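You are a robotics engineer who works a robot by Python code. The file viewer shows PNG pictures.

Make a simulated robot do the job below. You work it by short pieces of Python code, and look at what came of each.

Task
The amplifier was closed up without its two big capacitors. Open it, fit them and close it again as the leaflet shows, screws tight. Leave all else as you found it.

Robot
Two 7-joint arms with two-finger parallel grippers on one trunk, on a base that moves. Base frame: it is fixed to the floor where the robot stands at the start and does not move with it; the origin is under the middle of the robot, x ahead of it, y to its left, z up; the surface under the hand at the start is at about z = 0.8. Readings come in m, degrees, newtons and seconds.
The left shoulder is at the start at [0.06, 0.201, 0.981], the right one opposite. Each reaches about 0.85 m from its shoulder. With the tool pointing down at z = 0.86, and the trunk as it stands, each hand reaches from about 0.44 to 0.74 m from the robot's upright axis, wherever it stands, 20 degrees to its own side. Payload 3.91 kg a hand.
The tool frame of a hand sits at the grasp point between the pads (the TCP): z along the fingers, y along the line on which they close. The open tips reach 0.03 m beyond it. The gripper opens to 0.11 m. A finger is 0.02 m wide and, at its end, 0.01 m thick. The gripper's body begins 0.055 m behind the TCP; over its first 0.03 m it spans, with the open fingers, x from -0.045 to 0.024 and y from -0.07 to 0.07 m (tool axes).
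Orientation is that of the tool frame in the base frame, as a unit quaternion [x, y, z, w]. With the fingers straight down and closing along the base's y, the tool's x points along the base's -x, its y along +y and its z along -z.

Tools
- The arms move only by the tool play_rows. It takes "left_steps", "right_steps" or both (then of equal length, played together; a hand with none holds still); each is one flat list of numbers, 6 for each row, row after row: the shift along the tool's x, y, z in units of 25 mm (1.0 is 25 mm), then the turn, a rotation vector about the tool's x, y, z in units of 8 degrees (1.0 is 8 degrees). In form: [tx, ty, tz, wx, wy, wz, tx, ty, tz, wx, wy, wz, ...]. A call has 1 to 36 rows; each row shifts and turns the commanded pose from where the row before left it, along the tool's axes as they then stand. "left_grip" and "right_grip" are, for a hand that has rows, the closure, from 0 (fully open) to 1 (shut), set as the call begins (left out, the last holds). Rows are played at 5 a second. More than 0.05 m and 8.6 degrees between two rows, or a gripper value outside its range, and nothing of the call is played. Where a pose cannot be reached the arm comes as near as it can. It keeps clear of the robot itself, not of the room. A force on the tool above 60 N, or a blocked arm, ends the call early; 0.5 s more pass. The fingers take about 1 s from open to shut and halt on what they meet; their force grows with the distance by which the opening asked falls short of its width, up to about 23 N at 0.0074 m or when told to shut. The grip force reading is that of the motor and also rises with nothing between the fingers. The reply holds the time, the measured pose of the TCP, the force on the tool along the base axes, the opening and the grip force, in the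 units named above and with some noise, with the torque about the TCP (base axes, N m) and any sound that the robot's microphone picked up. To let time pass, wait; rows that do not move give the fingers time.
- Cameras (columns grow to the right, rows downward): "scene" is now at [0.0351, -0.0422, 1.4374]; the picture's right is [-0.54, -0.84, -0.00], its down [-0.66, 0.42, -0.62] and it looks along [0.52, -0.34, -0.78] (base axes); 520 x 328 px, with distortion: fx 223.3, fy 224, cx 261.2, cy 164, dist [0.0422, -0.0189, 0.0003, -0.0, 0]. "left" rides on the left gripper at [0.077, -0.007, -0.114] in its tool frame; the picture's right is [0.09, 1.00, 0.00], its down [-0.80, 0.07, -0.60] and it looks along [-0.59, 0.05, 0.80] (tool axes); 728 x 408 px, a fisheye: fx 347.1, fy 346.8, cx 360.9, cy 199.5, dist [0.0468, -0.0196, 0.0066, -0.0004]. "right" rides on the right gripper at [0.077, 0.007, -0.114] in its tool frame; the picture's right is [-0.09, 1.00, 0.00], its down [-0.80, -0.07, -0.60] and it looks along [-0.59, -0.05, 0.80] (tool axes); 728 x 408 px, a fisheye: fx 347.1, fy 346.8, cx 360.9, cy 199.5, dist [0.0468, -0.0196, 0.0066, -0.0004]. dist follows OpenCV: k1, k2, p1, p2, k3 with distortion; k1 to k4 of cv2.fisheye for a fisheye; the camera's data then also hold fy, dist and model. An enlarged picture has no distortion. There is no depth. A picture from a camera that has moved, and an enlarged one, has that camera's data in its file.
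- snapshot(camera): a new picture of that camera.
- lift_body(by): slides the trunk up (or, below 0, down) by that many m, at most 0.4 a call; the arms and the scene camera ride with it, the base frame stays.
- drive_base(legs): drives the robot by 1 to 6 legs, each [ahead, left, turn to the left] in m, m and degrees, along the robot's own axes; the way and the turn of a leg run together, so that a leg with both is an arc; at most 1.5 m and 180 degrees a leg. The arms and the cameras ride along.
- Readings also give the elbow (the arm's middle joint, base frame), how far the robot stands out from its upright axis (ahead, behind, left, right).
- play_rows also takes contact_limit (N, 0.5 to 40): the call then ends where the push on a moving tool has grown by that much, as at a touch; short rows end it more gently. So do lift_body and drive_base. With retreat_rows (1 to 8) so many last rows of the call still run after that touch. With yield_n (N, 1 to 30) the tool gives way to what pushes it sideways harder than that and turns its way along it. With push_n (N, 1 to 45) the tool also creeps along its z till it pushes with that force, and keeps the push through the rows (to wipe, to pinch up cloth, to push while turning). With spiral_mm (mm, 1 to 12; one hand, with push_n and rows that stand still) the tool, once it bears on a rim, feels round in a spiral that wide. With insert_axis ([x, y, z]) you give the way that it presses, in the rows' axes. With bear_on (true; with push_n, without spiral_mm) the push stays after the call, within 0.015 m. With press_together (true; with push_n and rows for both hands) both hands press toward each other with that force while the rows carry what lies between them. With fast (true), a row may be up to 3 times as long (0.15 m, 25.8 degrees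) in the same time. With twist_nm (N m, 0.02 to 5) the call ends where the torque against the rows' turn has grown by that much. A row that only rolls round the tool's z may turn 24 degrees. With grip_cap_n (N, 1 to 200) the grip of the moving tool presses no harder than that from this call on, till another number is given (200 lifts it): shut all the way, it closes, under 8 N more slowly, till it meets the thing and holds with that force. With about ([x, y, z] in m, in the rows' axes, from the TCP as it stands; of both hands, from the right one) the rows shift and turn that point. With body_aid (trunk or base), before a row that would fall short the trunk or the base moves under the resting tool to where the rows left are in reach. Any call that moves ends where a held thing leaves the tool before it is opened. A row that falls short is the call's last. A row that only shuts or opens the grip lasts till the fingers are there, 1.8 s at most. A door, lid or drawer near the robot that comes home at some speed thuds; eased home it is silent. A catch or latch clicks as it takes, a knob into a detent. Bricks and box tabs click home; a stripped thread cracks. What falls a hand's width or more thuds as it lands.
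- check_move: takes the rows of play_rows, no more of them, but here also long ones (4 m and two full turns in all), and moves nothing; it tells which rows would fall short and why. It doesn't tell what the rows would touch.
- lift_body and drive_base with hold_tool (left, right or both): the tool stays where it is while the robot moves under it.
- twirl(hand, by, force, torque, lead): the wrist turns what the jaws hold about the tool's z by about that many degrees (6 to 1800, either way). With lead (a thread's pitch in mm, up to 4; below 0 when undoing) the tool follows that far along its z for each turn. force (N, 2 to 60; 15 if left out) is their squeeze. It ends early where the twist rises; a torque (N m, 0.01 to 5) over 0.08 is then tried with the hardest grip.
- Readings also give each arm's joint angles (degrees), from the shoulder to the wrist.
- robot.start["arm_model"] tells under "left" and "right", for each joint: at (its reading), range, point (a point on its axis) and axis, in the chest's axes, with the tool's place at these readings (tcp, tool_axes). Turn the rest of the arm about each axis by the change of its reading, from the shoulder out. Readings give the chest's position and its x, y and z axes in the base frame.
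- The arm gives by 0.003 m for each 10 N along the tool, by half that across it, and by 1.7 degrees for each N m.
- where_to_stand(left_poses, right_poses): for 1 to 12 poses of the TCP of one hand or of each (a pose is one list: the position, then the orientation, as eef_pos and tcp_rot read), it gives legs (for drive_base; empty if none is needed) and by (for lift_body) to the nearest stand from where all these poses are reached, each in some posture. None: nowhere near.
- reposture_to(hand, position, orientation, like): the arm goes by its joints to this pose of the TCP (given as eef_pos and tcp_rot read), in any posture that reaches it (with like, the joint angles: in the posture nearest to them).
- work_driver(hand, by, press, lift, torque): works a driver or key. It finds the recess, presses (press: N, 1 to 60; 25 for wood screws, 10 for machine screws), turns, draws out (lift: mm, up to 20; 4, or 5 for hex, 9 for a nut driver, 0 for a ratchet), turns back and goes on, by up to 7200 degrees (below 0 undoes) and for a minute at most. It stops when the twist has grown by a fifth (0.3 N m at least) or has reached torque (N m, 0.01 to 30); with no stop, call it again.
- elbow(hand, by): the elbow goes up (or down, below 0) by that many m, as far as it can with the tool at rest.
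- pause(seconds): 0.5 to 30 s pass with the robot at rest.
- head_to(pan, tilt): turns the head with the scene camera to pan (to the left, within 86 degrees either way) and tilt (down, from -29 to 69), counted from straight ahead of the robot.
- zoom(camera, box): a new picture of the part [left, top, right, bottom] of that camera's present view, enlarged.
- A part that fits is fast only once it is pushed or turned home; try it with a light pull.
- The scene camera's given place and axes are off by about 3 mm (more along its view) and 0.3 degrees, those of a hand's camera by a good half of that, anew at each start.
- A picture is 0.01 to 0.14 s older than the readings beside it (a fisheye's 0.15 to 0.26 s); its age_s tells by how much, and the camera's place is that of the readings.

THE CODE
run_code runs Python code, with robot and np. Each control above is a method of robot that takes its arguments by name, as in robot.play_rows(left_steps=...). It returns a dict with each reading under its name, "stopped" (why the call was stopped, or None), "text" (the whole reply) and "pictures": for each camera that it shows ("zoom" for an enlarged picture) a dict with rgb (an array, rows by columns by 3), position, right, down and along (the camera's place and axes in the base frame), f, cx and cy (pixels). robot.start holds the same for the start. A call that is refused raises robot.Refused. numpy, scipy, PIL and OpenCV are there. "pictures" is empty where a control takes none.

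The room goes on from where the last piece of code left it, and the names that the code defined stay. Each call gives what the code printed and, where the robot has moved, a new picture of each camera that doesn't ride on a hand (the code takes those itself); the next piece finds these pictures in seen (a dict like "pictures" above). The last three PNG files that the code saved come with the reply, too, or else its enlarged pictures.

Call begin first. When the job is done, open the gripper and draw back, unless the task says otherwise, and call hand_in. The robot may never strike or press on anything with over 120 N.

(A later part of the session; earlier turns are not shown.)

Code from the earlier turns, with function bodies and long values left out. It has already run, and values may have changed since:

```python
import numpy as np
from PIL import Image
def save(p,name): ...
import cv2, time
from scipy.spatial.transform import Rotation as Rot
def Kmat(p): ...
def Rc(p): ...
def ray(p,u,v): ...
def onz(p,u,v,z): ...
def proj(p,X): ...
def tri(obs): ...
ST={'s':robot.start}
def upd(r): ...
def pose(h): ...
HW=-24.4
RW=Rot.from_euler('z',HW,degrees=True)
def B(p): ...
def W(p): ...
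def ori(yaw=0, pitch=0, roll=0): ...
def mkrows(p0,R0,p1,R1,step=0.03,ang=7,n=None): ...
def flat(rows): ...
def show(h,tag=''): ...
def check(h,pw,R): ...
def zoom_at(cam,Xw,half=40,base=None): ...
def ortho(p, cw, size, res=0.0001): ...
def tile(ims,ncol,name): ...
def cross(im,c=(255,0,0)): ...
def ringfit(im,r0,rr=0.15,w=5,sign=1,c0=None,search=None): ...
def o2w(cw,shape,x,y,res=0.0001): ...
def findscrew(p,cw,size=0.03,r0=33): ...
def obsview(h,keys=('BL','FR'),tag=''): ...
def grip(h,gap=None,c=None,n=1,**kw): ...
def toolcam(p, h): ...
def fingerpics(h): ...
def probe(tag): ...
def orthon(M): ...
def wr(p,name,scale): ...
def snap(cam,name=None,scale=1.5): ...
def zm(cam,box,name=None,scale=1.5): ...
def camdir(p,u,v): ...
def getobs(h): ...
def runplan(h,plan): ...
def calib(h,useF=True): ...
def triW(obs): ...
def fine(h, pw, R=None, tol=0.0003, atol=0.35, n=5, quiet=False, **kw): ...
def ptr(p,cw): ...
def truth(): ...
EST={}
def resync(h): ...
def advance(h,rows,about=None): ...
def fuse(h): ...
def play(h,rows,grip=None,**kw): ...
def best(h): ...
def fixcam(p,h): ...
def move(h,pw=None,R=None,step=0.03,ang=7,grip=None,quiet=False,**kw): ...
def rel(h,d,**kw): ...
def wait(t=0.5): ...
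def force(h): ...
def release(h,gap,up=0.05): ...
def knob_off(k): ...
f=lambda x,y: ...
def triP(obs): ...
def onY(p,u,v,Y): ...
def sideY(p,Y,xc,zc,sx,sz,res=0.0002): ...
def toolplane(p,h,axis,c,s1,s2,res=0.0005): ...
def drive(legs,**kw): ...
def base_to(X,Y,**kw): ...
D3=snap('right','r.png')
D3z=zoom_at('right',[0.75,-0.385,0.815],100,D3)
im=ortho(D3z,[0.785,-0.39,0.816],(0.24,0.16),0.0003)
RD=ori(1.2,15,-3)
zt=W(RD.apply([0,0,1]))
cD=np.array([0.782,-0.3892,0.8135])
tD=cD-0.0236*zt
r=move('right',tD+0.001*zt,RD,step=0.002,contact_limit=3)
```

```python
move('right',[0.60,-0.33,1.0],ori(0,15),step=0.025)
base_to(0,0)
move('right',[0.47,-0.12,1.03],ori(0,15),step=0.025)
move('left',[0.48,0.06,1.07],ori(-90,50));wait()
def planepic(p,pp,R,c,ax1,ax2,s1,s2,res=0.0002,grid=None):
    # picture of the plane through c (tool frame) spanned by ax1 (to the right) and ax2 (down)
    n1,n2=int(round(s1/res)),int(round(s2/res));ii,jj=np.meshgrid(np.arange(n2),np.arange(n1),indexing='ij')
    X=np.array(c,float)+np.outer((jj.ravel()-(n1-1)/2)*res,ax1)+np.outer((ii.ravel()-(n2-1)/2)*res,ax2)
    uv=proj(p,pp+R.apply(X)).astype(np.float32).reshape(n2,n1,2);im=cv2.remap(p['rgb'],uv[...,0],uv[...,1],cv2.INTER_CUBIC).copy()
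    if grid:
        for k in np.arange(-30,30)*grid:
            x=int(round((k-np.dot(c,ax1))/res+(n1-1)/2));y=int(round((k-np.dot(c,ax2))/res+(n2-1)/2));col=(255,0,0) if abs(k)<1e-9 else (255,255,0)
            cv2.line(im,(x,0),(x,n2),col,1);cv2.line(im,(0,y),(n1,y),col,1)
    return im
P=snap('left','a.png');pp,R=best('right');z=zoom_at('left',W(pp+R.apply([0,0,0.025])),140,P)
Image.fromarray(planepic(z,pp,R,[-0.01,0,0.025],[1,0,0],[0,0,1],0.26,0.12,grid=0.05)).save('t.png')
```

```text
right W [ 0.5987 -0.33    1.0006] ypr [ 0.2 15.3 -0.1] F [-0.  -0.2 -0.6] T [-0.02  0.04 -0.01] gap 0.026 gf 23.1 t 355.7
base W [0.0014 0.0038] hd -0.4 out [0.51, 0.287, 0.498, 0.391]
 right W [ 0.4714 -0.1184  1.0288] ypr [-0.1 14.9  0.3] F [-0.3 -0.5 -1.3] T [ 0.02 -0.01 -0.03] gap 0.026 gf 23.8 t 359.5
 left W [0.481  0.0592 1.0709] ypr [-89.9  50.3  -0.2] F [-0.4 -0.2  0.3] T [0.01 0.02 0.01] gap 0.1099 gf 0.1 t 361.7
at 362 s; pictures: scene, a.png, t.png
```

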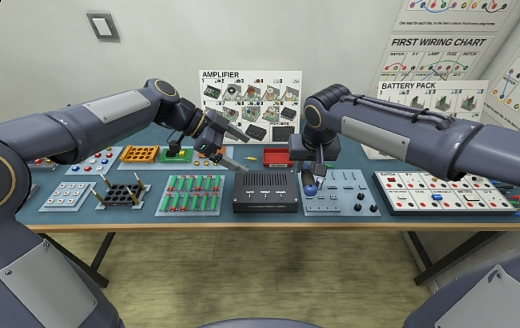

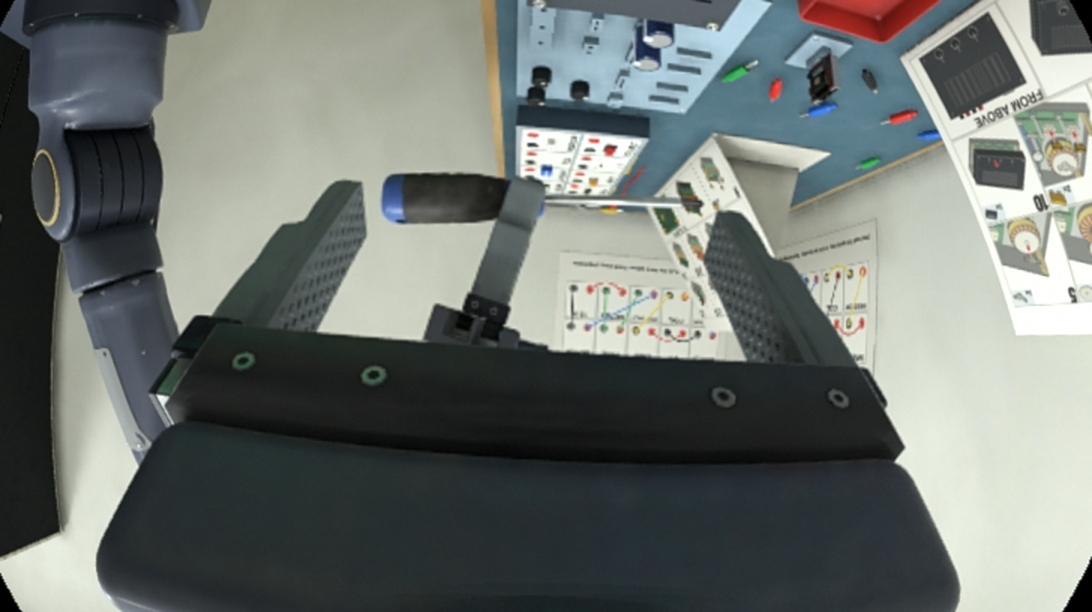

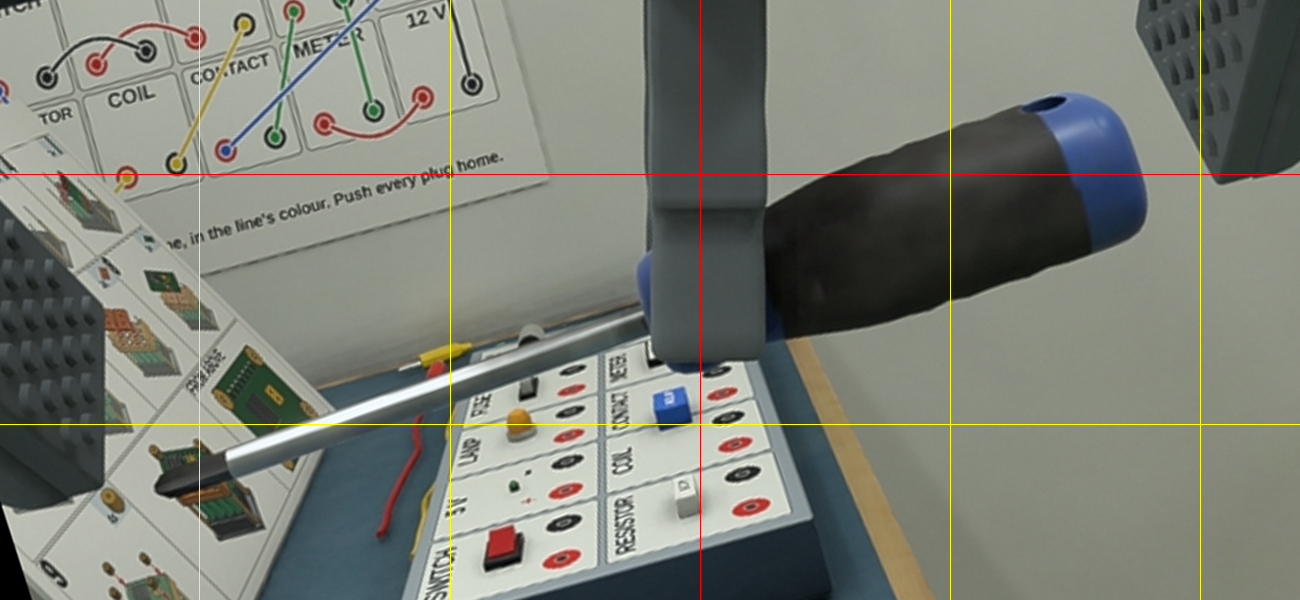

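```python
buttR=np.array([0.0873,0,-0.0043]);Rrd=Rot.from_euler('y',-71.15,degrees=True)
Pr=snap('right');pp,R=best('right');im=Pr['rgb'].copy()
for s in np.arange(0.02,0.2,0.01):
    u,v=proj(Pr,pp+R.apply(buttR+Rrd.apply([0,0,s])))[0];cv2.circle(im,(int(u*16),int(v*16)),12,(255,0,0),-1,cv2.LINE_AA,4)
Image.fromarray(im[:260,250:480]).resize((690,780),Image.LANCZOS).save('b.png')
RLH=ori(-90,90);pLH=np.array([0.47,0.02,1.04]);DEP=0.038
def right_for(pl,Rl,dep):
    butt=B(pl)-Rl.apply([0,0,dep]);Rr=Rl*Rrd.inv();return W(butt-Rr.apply(buttR)),Rr
pRH,RRH=right_for(pLH,RLH,DEP);print(pRH)
move('left',pLH+[0,0.14,0.02],RLH,grip=1-0.06/0.11)
check('right',pRH,RRH)
move('right',pRH,RRH,step=0.02,ang=6)
check('left',pLH,RLH)
move('left',pLH+[0,0.08,0],RLH);wait()
P=snap('left','a.png');zm('scene',[180,100,340,200],'c.png');print(ST['s']['left_joint angles'],ST['s']['right_joint angles'])
```

```text
[ 0.47   -0.026   1.0641]
 left W [0.4696 0.1575 1.0607] ypr [173.8  89.6  96.3] F [-0.5  1.1  0. ] T [-0.01 -0.    0.02] gap 0.0599 gf 0.0 t 364.5
every row is in reach
 right W [ 0.4697 -0.0253  1.0643] ypr [-89.6  18.9  -0.1] F [-0.3  0.7 -1.6] T [ 0.02 -0.01  0.01] gap 0.026 gf 23.5 t 368.4
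every row is in reach
(resync left [ 1.5  0.9 -3.1] )
 left W [0.4715 0.1009 1.0369] ypr [  57.    89.8 -147.4] F [-0.2 -0.6  0.5] T [ 0.02 -0.    0.04] gap 0.0599 gf 0.1 t 369.5
[13.1, 31.1, 3.5, 98.5, 66.8, 83.9, -130.0] [-42.5, 39.9, -7.6, 65.0, -26.3, 98.8, 126.5]
at 370 s; pictures: scene, b.png, a.png, c.png
```

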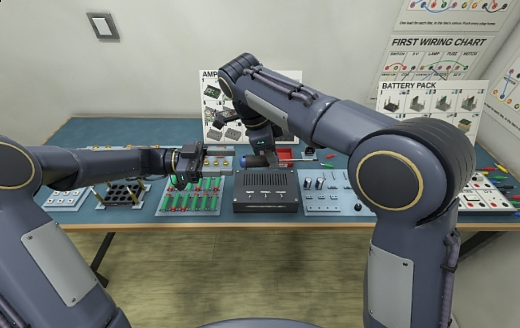

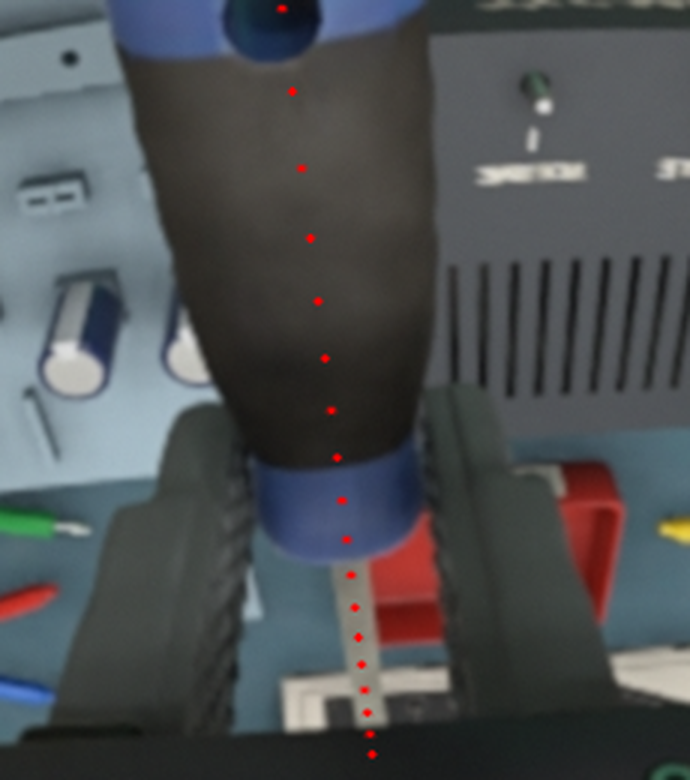

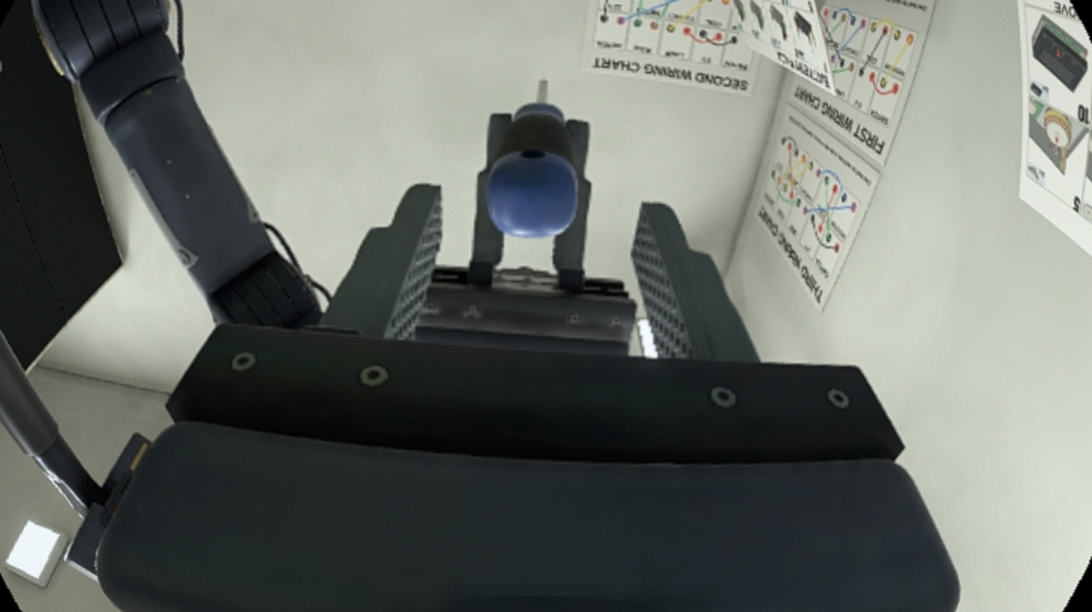

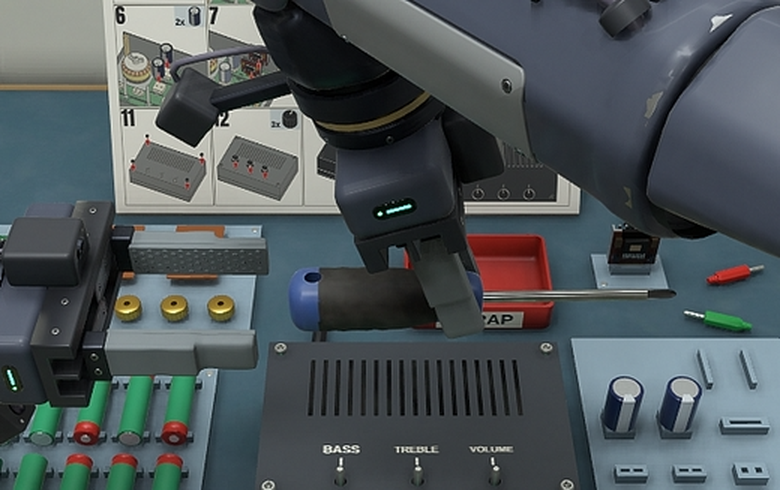

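```python
def drawaxis(P,name,box,h='right',scale=3):
    pp,R=best(h);im=P['rgb'].copy()
    for s in list(np.arange(0.0,0.2,0.02))+[0.207]:
        u,v=proj(P,pp+R.apply(buttR+Rrd.apply([0,0,s])))[0];cv2.circle(im,(int(u*16),int(v*16)),24,(255,0,0),-1,cv2.LINE_AA,4)
    Image.fromarray(im).save(name)
move('left',pLH+[0,0.07,0],RLH,grip=1-0.05/0.11);move('left',pLH+[0,0.06,0],RLH);wait()
z=zm('left',[280,30,440,190]);drawaxis(z,'a.png',None)
r=move('left',pLH,RLH,step=0.006,contact_limit=3);wait()
z=zm('left',[260,30,460,230]);drawaxis(z,'b.png',None)
zm('scene',[200,120,320,190],'c.png');
pl,Rl=best('left');pr,Rr=best('right');print(Rl.inv().apply(pr+Rr.apply(buttR)-pl),(Rl.inv()*Rr*Rrd).as_rotvec(degrees=True))
```

```text
left W [0.469  0.0905 1.0421] ypr [-59.3  89.8 -30.5] F [-0.1 -0.8  0.2] T [0.01 0.02 0.03] gap 0.0501 gf 0.0 t 370.7
 left W [0.4713 0.0785 1.0402] ypr [-136.8   89.7   46.9] F [ 0.4 -0.8  0.6] T [ 0.02  0.01 -0.03] gap 0.0501 gf 0.0 t 371.3
 left W [0.4692 0.0213 1.0413] ypr [-134.    89.6   44.2] F [ 0.8 -0.5 -0.5] T [0.03 0.01 0.  ] gap 0.0501 gf 0.1 t 374.6
[ 0.0009  0.0001 -0.0373] [ 0.0443 -0.2519 -0.263 ]
at 375 s; pictures: scene, a.png, b.png, c.png
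```

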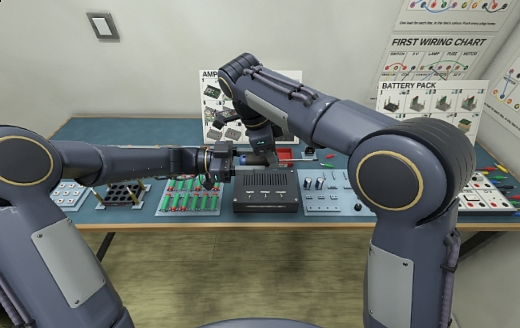

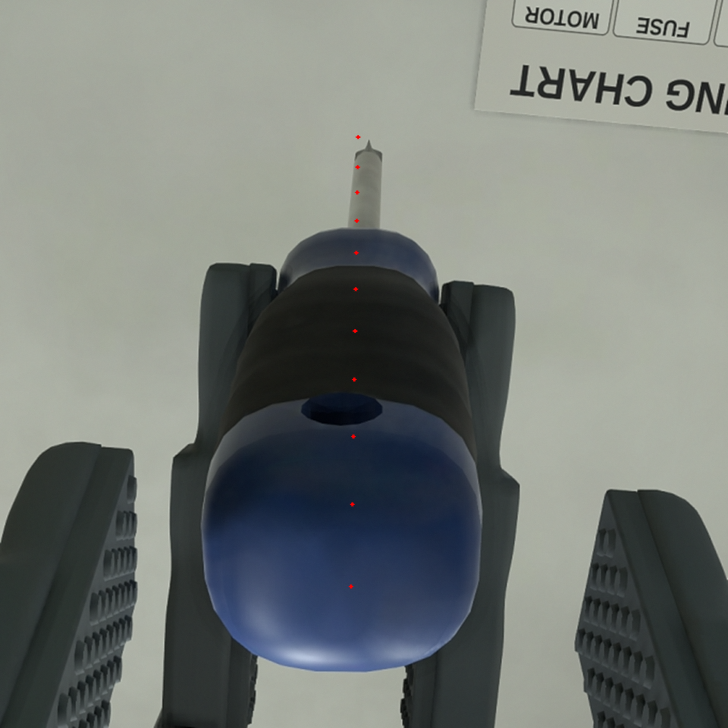

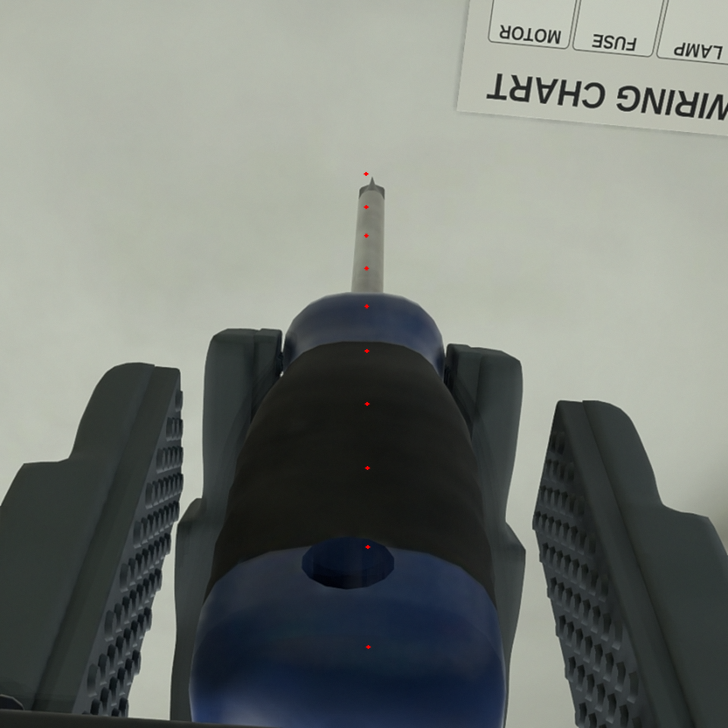

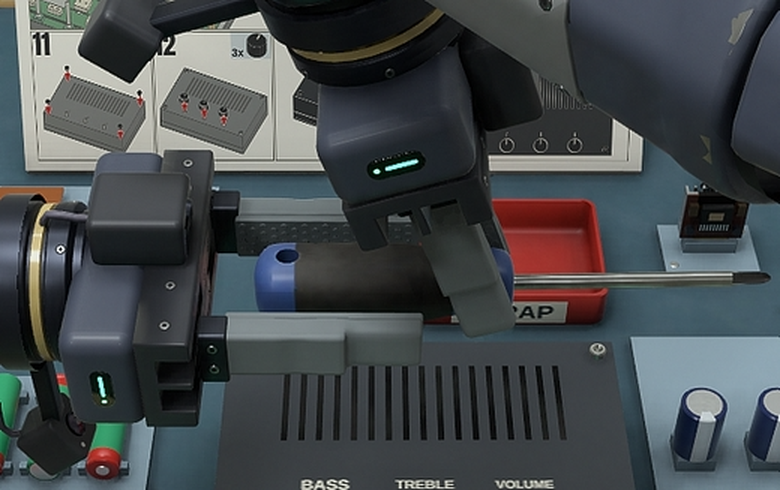

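```python
rel('left',[-0.0013,0,-0.0004],quiet=True)
grip('left',c=1);wait();show('left');show('right')
HAND=(best('left'),best('right'))
grip('right',0.05);wait();show('left')
zr=W(RRH.apply([0,0,1]))
rel('right',-0.05*zr,step=0.01,contact_limit=3)
move('right',[0.47,-0.2,1.16],ori(-45,10))
move('right',[0.45,-0.33,1.08],ori(0,0))
z=zm('left',[260,30,460,230],'a.png',1)
move('left',[0.50,0.03,1.10],ori(-90,0),step=0.02,ang=6)
move('left',[0.50,0.03,1.10],ori(0,0),step=0.02,ang=6)
check('right',[0.50,-0.15,1.0],ori(90,55))
```

```text
left W [0.4691 0.0198 1.0405] ypr [-122.6   89.8   33. ] F [ 0.8 -1.3  0.1] T [0.03 0.   0.05] gap 0.0321 gf 22.6 t 377.2
 right W [ 0.4693 -0.0256  1.0646] ypr [-89.7  18.7  -0.1] F [-1.3  1.7  0.9] T [0.05 0.09 0.04] gap 0.026 gf 22.9 t 377.2
 left W [0.4689 0.0202 1.0404] ypr [-122.7   89.7   32.9] F [ 0.5 -0.8 -0.8] T [ 0.05 -0.02 -0.01] gap 0.0321 gf 23.0 t 378.7
 right W [ 0.4705 -0.01    1.1124] ypr [-89.6  18.8  -0.2] F [ 0.4 -0.1 -0.4] T [ 0.01  0.04 -0.01] gap 0.0497 gf 0.1 t 381.1
 right W [ 0.4694 -0.2026  1.1614] ypr [-45.1  10.2  -0.2] F [-0.2  0.  -0.6] T [ 0.01 -0.02  0.01] gap 0.0497 gf 0.1 t 383.1
 right W [ 0.4493 -0.3283  1.0806] ypr [-0.2 -0.   0. ] F [-0.5  0.6  0.4] T [-0.03 -0.01  0.01] gap 0.0497 gf 0.1 t 385.7
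 left W [0.4998 0.0301 1.0991] ypr [-89.8   0.1  -0.1] F [-1.2  0.2 -1.3] T [-0.02  0.    0.01] gap 0.0321 gf 23.2 t 389.8
 left W [0.499  0.0311 1.1005] ypr [ 0.3 -0.1 -0.1] F [-0.3 -0.3 -0.8] T [ 0.   -0.01 -0.04] gap 0.0321 gf 22.6 t 393.2
every row is in reach
at 393 s; pictures: scene, a.png
```

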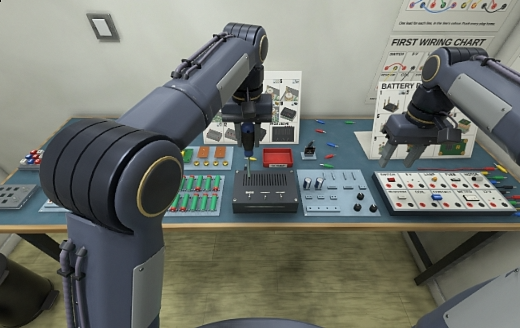

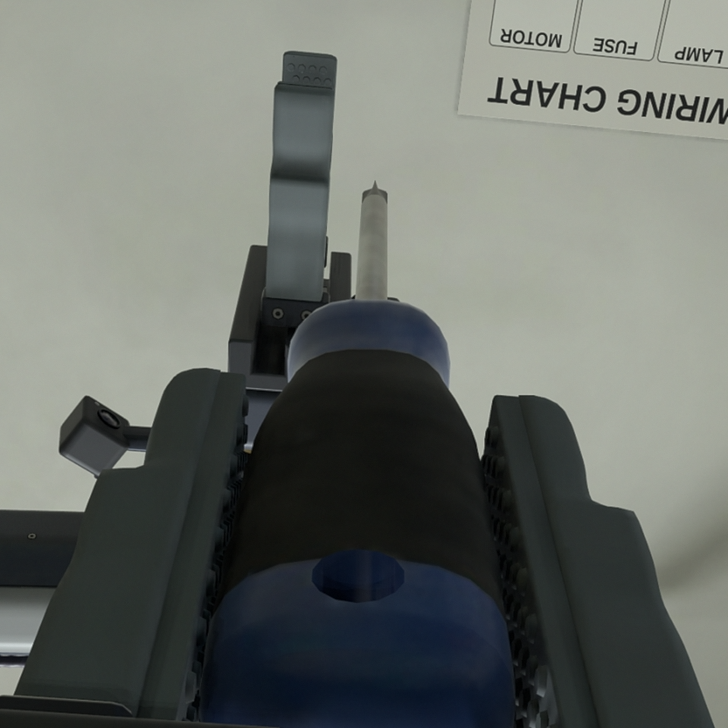

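```python
move('right',[0.50,-0.14,0.99],ori(90,45),grip=0);wait()
def tipviews(yaws,pw,zt=0.169):
    ims=[]
    for yw in yaws:
        move('left',pw,ori(yw,0),step=0.02,ang=8,quiet=True);wait();pp,R=best('left');P=snap('right')
        tw=W(pp+R.apply([0,0,zt-0.01]));z=zoom_at('right',tw,50,P)
        ax=R.inv().apply(B([1,0,0]));ax[2]=0;ax/=np.linalg.norm(ax);print(yw,'right of picture = tool',np.round(ax,2))
        ims.append(planepic(z,pp,R,[0,0,zt-0.01],ax,[0,0,1],0.02,0.04,0.0001,grid=0.01))
    return ims
ims=tipviews([0,90,-90,-170],[0.50,0.03,1.10]);tile(ims,4,'t.png');print(ST['s']['left_joint angles']);snap('right','r.png');
```

```text
right W [ 0.5006 -0.141   0.9901] ypr [90.2 44.8 -0. ] F [-1.4 -0.3 -0.8] T [-0.03  0.02  0.01] gap 0.1097 gf 0.0 t 396.7
0 right of picture = tool [-1.  0.  0.]
90 right of picture = tool [-0. -1.  0.]
(resync left [-0.8  1.3  0.7] )
  >> left hand out of reach, approached as far as the arm can: row 13 (row 13: joint 6, 7 at its end (1 is at the shoulder); short by 0.001 m and 8.0 degrees)
-90 right of picture = tool [1.   0.07 0.  ]
(resync left [-1.6  0.3  0.3] )
  >> left hand out of reach, approached as far as the arm can: row 1 (row 1: joint 6, 7 at its end (1 is at the shoulder); short by 0.002 m and 6.0 degrees)
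-170 right of picture = tool [1.   0.07 0.  ]
[-60.7, 72.1, -111.6, 58.0, 63.1, 114.7, 172.3]
at 406 s; pictures: scene, t.png, r.png
```

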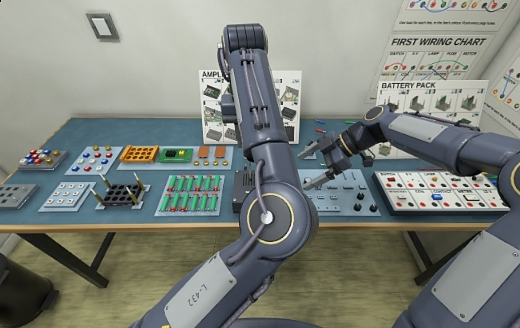

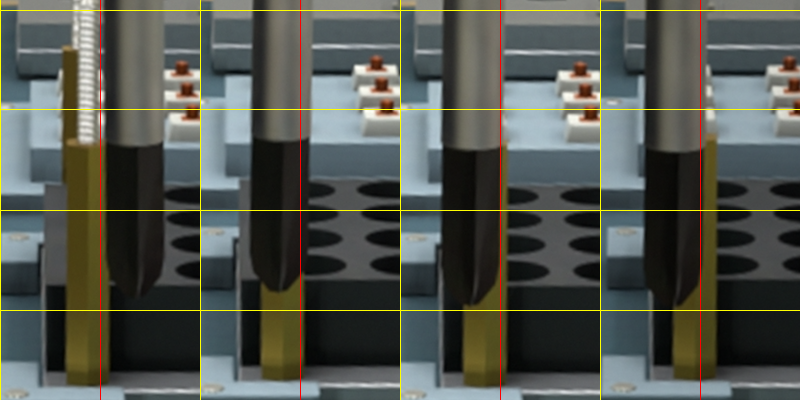

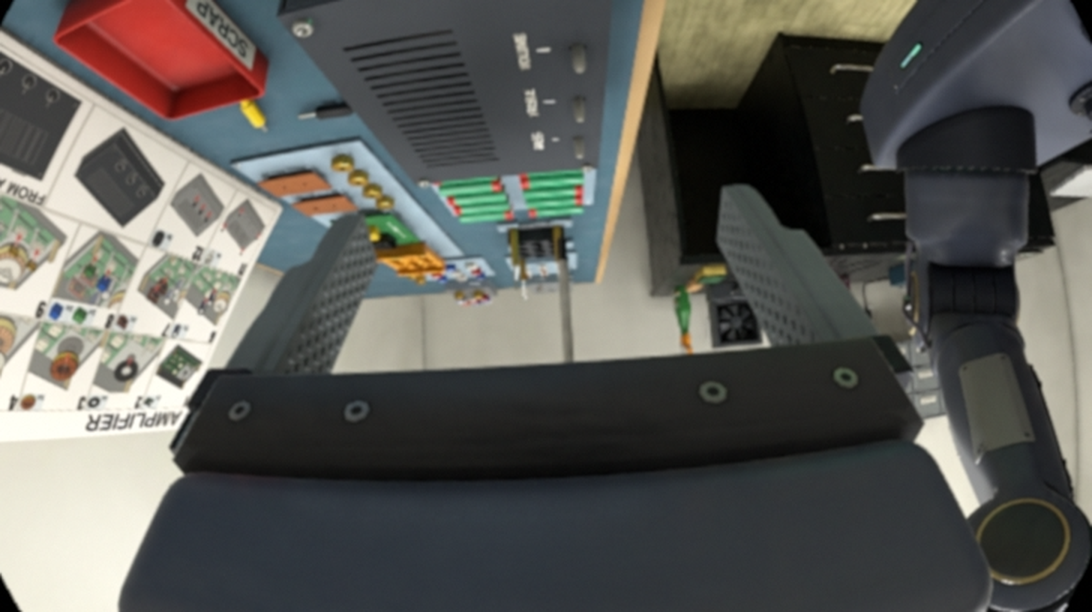

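```python
move('right',[0.47,-0.30,1.02],ori(60,30))
for yw in (120,60,0): move('left',[0.50,0.05,1.10],ori(yw,0),step=0.02,ang=8); print(ST['s']['left_joint angles'],W(ST['s']['left_elbow']))
```

```text
right W [ 0.4685 -0.3004  1.0206] ypr [60.  29.8 -0.1] F [0.9 0.1 0.2] T [-0.03 -0.   -0.01] gap 0.1097 gf 0.0 t 407.5
 left W [0.5007 0.0518 1.101 ] ypr [120.5   0.2  -0. ] F [-0.2  0.4 -1.2] T [0.   0.02 0.02] gap 0.032 gf 22.7 t 409.8
[-62.1, 58.4, -88.3, 59.1, 40.7, 103.3, 115.3] [0.1977 0.0241 1.2331]
 left W [0.5004 0.0518 1.1005] ypr [59.8 -0.1  0. ] F [ 1.1 -0.2 -1.4] T [ 0.02 -0.02  0.03] gap 0.032 gf 23.3 t 411.9
[-61.0, 51.6, -75.1, 59.4, 29.8, 98.9, 60.7] [0.189  0.0572 1.2569]
 left W [0.4991 0.0508 1.0987] ypr [0.  0.1 0. ] F [-0.3  0.3 -0.8] T [ 0.02 -0.02  0.03] gap 0.032 gf 22.8 t 414.0
[-58.3, 46.3, -62.4, 59.4, 20.1, 96.1, 6.8] [0.19   0.0875 1.2698]
at 414 s; pictures: scene
```

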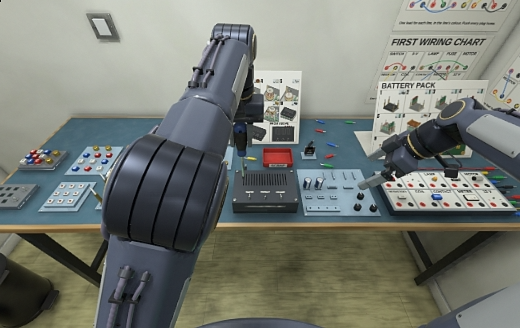

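```python
SC={'BL':np.array([0.5958,0.0811,0.8683]),'BR':np.array([0.5967,-0.1108,0.8683]),'FL':np.array([0.4739,0.0804,0.8683]),'FR':np.array([0.4747,-0.1116,0.8683])}
TIP=np.array([-0.0031,0.0022,0.169])
move('left',[0.46,0.25,1.10],ori(0,0));print(ST['s']['left_joint angles'])
def tip_to(Xw,R,**kw): return move('left',np.array(Xw)-W(R.apply(TIP)),R,**kw)
def side_cam(k,quiet=True):
    X=SC[k]; move('right',[X[0]+0.0,X[1]-0.13,0.955],ori(90,35),quiet=quiet);wait()
def look2(k,name='t.png',zc=0.004):
    wait();X=SC[k]+[0,0,zc];ims=[]
    for cam,ax in(('right',[1,0,0]),('left',[0,-1,0])):
        P=snap(cam);z=zoom_at(cam,X,30,P)
        im=planepic(z,B(SC[k]),RW,[0,0,zc],ax,[0,0,-1],0.024,0.03,0.00005,grid=0.005) if cam=='right' else cv2.resize(z['rgb'],(600,600))
        ims.append(im)
    tile(ims,2,name)
tip_to(SC['FL']+[0,0,0.04],ori(0));tip_to(SC['FL']+[0,0,0.02],ori(0));tip_to(SC['FL']+[0,0,0.005],ori(0),step=0.005)
side_cam('FL');look2('FL');snap('right','r.png');
```

```text
left W [0.459  0.2499 1.0993] ypr [ 0.1 -0.1 -0. ] F [-0.4  0.5 -0.9] T [ 0.03 -0.01 -0.03] gap 0.032 gf 22.4 t 415.9
[-55.2, 28.1, -71.7, 75.7, 7.2, 89.8, -12.5]
 left W [0.4715 0.0761 1.0768] ypr [ 0.1 -0.   0.1] F [-0.1  0.4 -1.2] T [-0.01  0.02  0.05] gap 0.032 gf 22.7 t 417.6
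 left W [0.4708 0.079  1.056 ] ypr [ 0.1 -0.1 -0. ] F [ 0.8  0.9 -0.5] T [-0.   -0.02  0.02] gap 0.032 gf 23.0 t 418.4
 left W [0.47   0.0775 1.0414] ypr [ 0.1 -0.1 -0. ] F [ 0.1  0.4 -1.2] T [ 0.01 -0.    0.  ] gap 0.032 gf 22.7 t 419.4
at 423 s; pictures: scene, t.png, r.png
```

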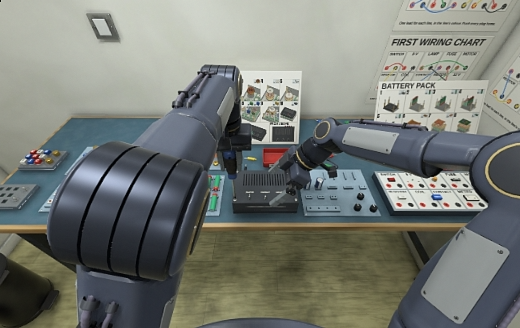

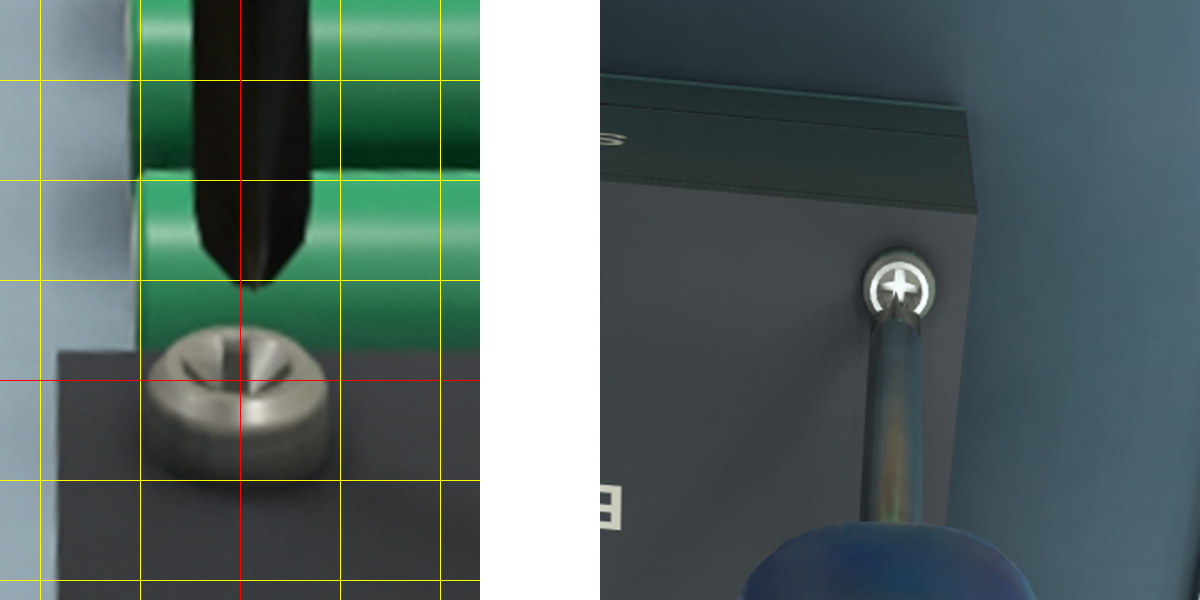

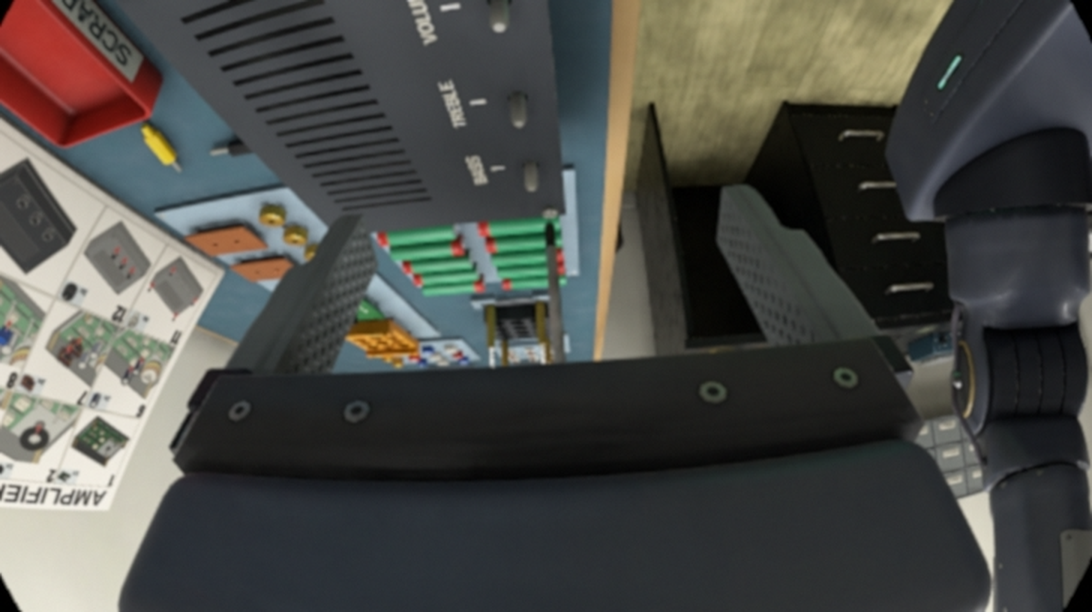

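```python
rel('right',[0,-0.03,0.0],quiet=True)
def wd(by,press=10,lift=4,torque=None):
    kw={} if torque is None else dict(torque=torque)
    r=upd(robot.work_driver(hand='left',by=by,press=press,lift=lift,**kw));resync('left')
    print('\n'.join(l for l in r['text'].split('\n') if not l.startswith(('left_','right_','chest','trunk','robot x','stands','head'))));show('left');return r
r=wd(-720)
look2('FL');zm('left',[260,30,460,230],'a.png',1);
```

```text
time: 487.8
turned: -719.0
 left W [0.4709 0.0788 1.0391] ypr [125.6  -1.5  -0.8] F [-0.2  0.8 -1.2] T [ 0.   -0.01  0.  ] gap 0.0317 gf 22.8 t 487.8
at 488 s; pictures: scene, t.png, a.png
```

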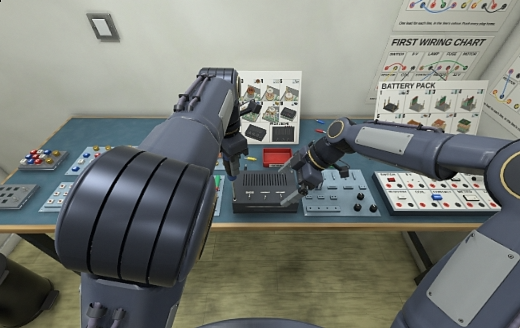

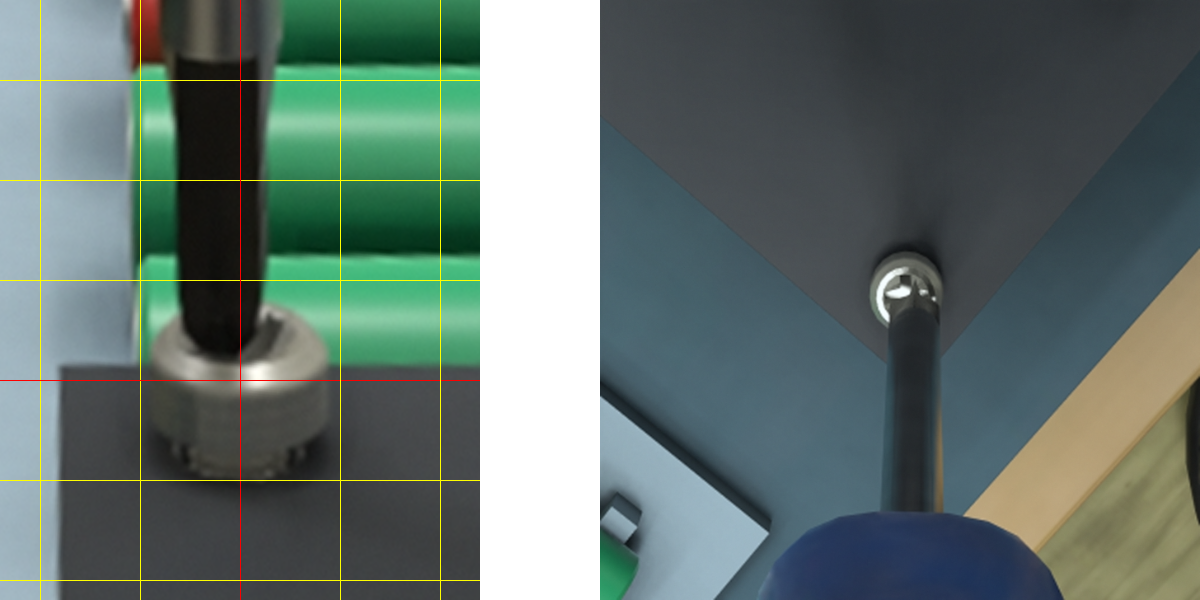

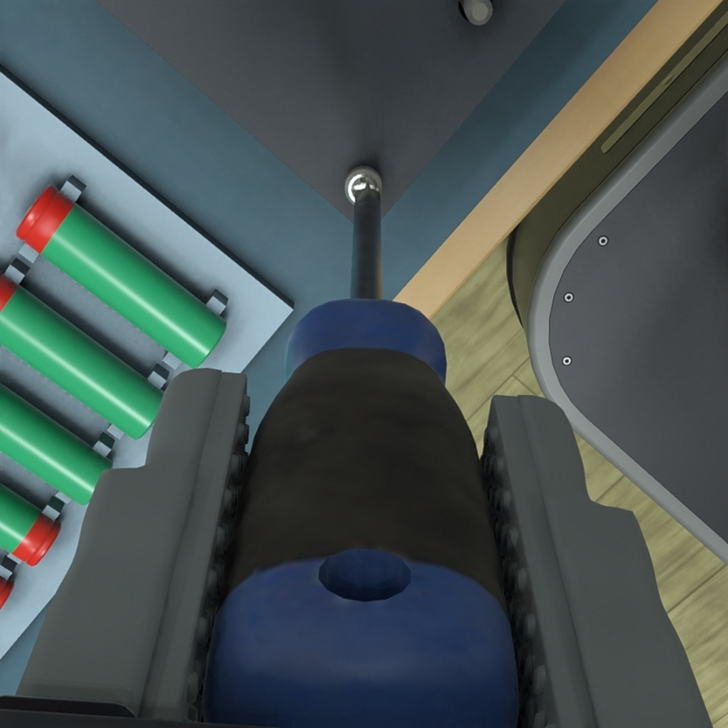

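```python
def lift_driver():
    rel('left',[0,0,0.012],step=0.004,quiet=True);rel('left',[0,0,0.03],quiet=True)
    p=W(EST['left'][0]);move('left',p,ori(0),ang=8,quiet=True)
def side_cam(k,quiet=True):
    X=SC[k]; move('right',[X[0]+0.0,X[1]-0.16,0.955],ori(90,35),quiet=quiet);wait()
def over(k,hz=0.005):
    tip_to(SC[k]+[0,0,0.04],ori(0),quiet=True);tip_to(SC[k]+[0,0,0.02],ori(0),quiet=True);tip_to(SC[k]+[0,0,hz],ori(0),step=0.005)
def look2(k,name='t.png',zc=0.006):
    wait();X=SC[k]+[0,0,zc];ims=[]
    for cam,ax in(('right',[1,0,0]),('left',[0,-1,0])):
        P=snap(cam);z=zoom_at(cam,X,30,P)
        ims.append(planepic(z,B(SC[k]),RW,[0,0,zc],ax,[0,0,-1],0.02,0.03 if cam=='right' else 0.075,0.00005 if cam=='right' else 0.000125,grid=0.005 if cam=='right' else None))
    o=planepic(z,B(SC[k]),RW,[0.002,0,0],[0,-1,0],[-1,0,0],0.02,0.03,0.00005,grid=0.005)
    tile([ims[0],o],2,name)
lift_driver();TIP=np.array([-0.0034,0.0011,0.169])
side_cam('BL');over('BL');look2('BL')
```

```text
left W [0.5929 0.0789 1.0425] ypr [ 0.2 -0.3  0.2] F [-0.4  0.1 -1.2] T [-0.03 -0.    0.02] gap 0.0317 gf 22.7 t 498.5
at 499 s; pictures: scene, t.png
```

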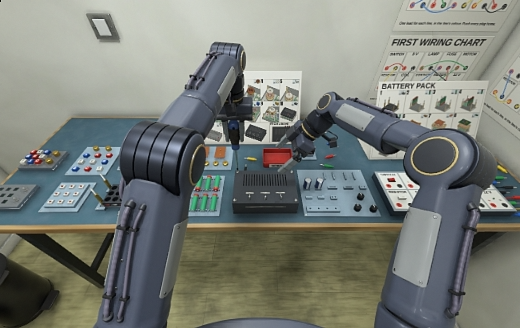

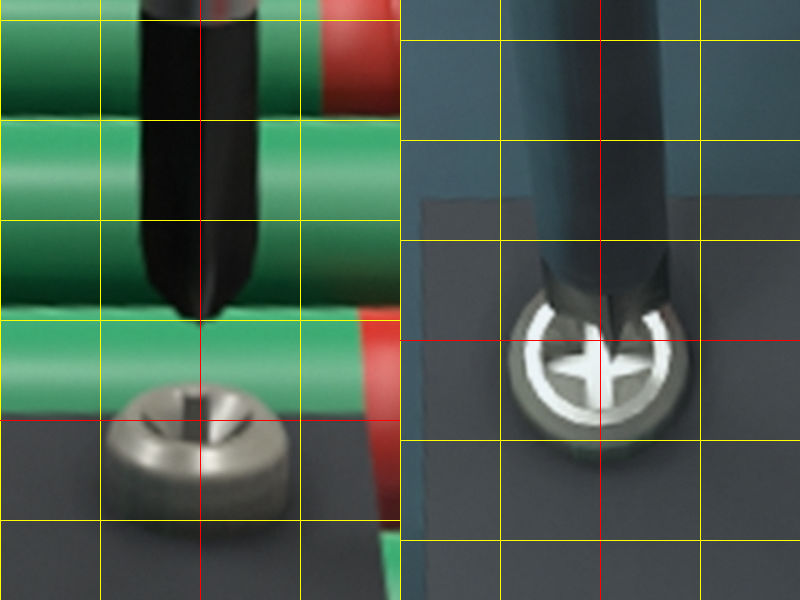

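```python
r=wd(-720)
look2('BL','a.png')
lift_driver();side_cam('BR');over('BR');look2('BR');print(ST['s']['left_joint angles'])
```

```text
time: 562.2
turned: -719.0
 left W [0.5955 0.0821 1.0376] ypr [98.5 -1.2 -0.2] F [ 0.5 -0.8 -0.6] T [-0.09 -0.07  0.  ] gap 0.0318 gf 23.0 t 562.2
(resync left [ 3.1 81.   0.2] )
  >> left hand out of reach, approached as far as the arm can: row 5 (row 5: joint 4, 6 at its end (1 is at the shoulder); short by 0.027 m and 1.0 degrees)
(resync left [ 4.8 78.9 19.1] )
  >> left hand out of reach, approached as far as the arm can: row 1 (row 1: joint 4, 6 at its end (1 is at the shoulder); short by 0.027 m and 0.0 degrees)
(resync left [-1.1 60.  25.2] )
  >> left hand out of reach, approached as far as the arm can: row 6 (row 6: joint 4, 6 at its end (1 is at the shoulder); short by 0.006 m and 0.0 degrees)
 left W [ 0.5922 -0.0519  1.0675] ypr [ 0.2  0.8 -0.3] F [ 0.3 -0.3  0.1] T [-0.01 -0.    0.01] gap 0.0318 gf 22.5 t 576.0
[-30.7, 73.2, 75.9, 3.7, -93.3, 115.2, 28.0]
at 576 s; pictures: scene, a.png, t.png
```

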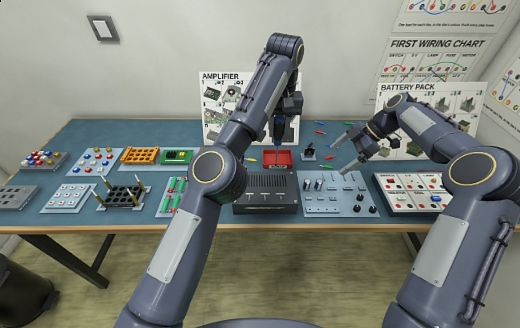

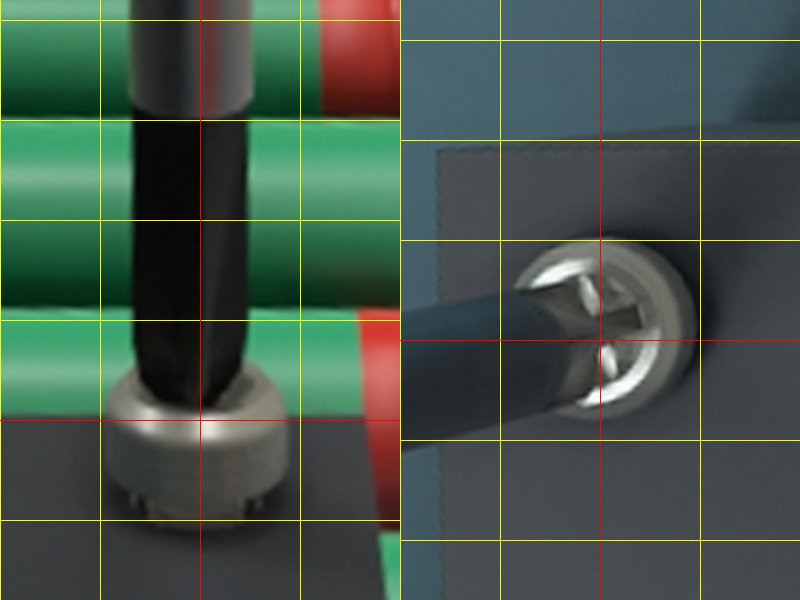

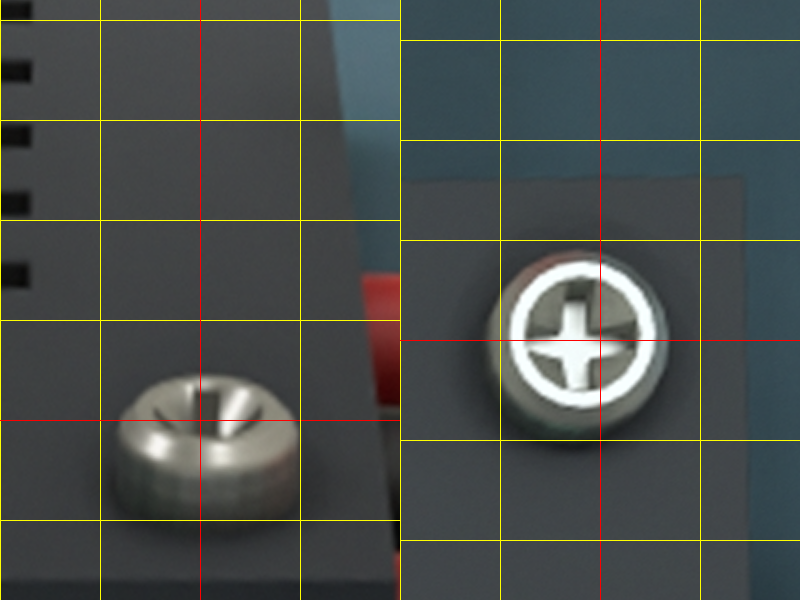

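```python
_move=move
def move(h,pw=None,R=None,chk=True,**kw):
    p0,R0,_=EST[h]; p1=p0 if pw is None else B(pw); R1=R0 if R is None else R
    if chk and (np.linalg.norm(p1-p0)>0.03 or np.degrees((R0.inv()*R1).magnitude())>10):
        c=robot.check_move(**{h+'_steps':flat(mkrows(p0,R0,p1,R1,0.04,8)[:36])})
        if 'every row is in reach' not in c['text']: raise RuntimeError('unreachable: '+c['text'])
    return _move(h,pw,R,**kw)
def lift(by,**kw):
    r=upd(robot.lift_body(by=by,**kw));resync('left');resync('right');print('chest z',r['chest position'][2],r['trunk travel left (down, up)'],r['stopped']);return r
move('left',[0.48,0.08,1.08],ori(0),chk=False,step=0.02);print(ST['s']['left_joint angles'])
move('right',[0.5,-0.33,1.0],ori(60,25))
lift(0.12)
base_to(0.07,-0.07)
move('left',[0.52,0.03,1.09],ori(0));print(ST['s']['left_joint angles'])
for k in SC:
    print(k,end=' ');check('left',SC[k]+[0,0,0.18],ori(0))
```

```text
left W [0.4789 0.0788 1.0786] ypr [-0.3  0.  -0.1] F [ 0.6 -0.2 -1.1] T [ 0.   -0.01 -0.02] gap 0.0318 gf 23.5 t 578.8
[7.6, 41.7, 64.5, 72.6, -49.5, 102.7, 50.8]
(resync right [ 2.9  2.  -1.4] )
 right W [ 0.5029 -0.328   0.9986] ypr [60.1 25.1 -0.2] F [-0.8  0.2 -0.3] T [-0.03  0.01  0.02] gap 0.1097 gf 0.0 t 580.3
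chest z 1.1013 [-0.545, 0.045] None
base W [ 0.0678 -0.0756] hd 0.2 out [0.569, 0.287, 0.389, 0.464]
 left W [0.5185 0.0316 1.0907] ypr [ 0.2  0.  -0.1] F [-0.5  1.6 -1. ] T [-0.02  0.01  0.03] gap 0.0318 gf 23.1 t 585.2
[19.4, 41.0, 63.7, 93.8, -50.8, 86.3, 55.0]
BL every row is in reach
BR every row is in reach
FL every row is in reach
FR every row is in reach
at 585 s; pictures: scene
```

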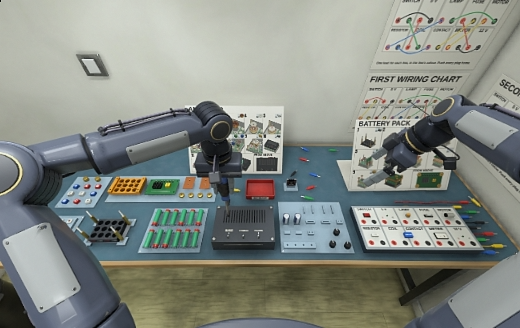

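```python
over('BR');side_cam('BR');look2('BR');print(ST['s']['left_joint angles'],ST['s']['right_joint angles'])
```

```text
left W [ 0.5928 -0.1124  1.0427] ypr [-0.4 -0.   0.1] F [-0.3  0.2 -1.6] T [ 0.01 -0.04  0.  ] gap 0.0318 gf 22.7 t 588.6
[-5.7, 62.9, 53.7, 67.4, -59.8, 88.9, 58.5] [23.1, 42.8, 16.5, 85.4, 4.3, 55.6, -103.2]
at 592 s; pictures: scene, t.png
```

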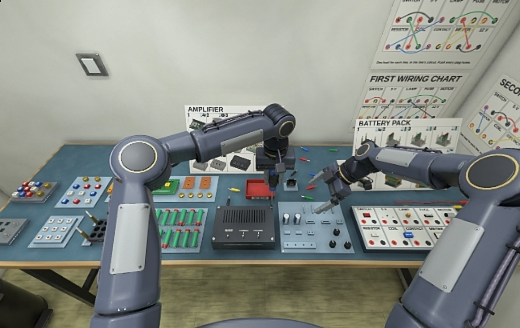

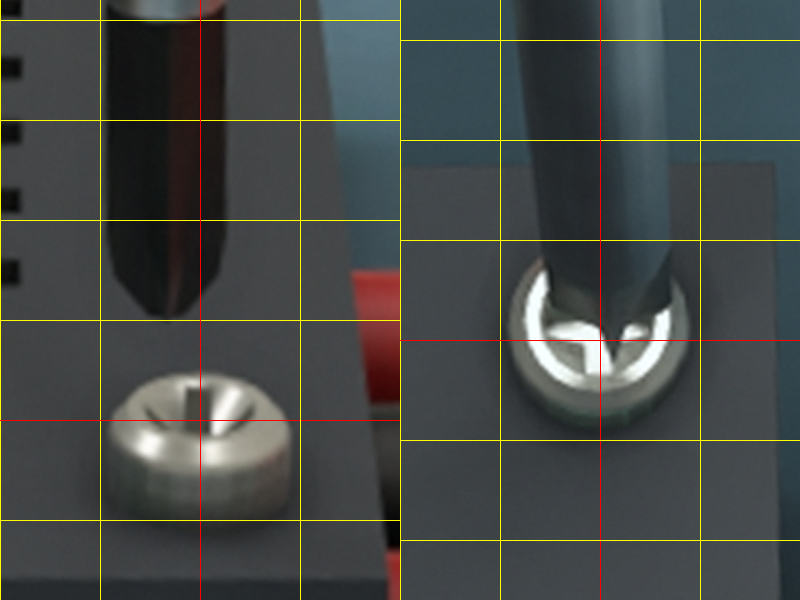

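```python
rel('left',[0.0015,0.0005,0],quiet=True);look2('BR','b.png')
r=wd(-720)
look2('BR','a.png');TIP=np.array([-0.0028,0.0007,0.169])
lift_driver();side_cam('FR');over('FR');look2('FR');print(ST['s']['left_joint angles'])
```

```text
time: 648.3
turned: -482.0
 left W [ 0.5964 -0.1108  1.0405] ypr [138.9  -0.9  -0.1] F [-0.6  0.3 -0.6] T [0.02 0.01 0.02] gap 0.0313 gf 22.7 t 648.3
 left W [ 0.4715 -0.1132  1.042 ] ypr [-0.1 -0.   0.1] F [-0.  -0.2 -0.3] T [ 0.04 -0.    0.  ] gap 0.0313 gf 23.0 t 659.7
[-39.1, 38.3, 0.2, 94.3, -17.8, 61.6, 49.5]
at 660 s; pictures: scene, b.png, a.png, t.png
```

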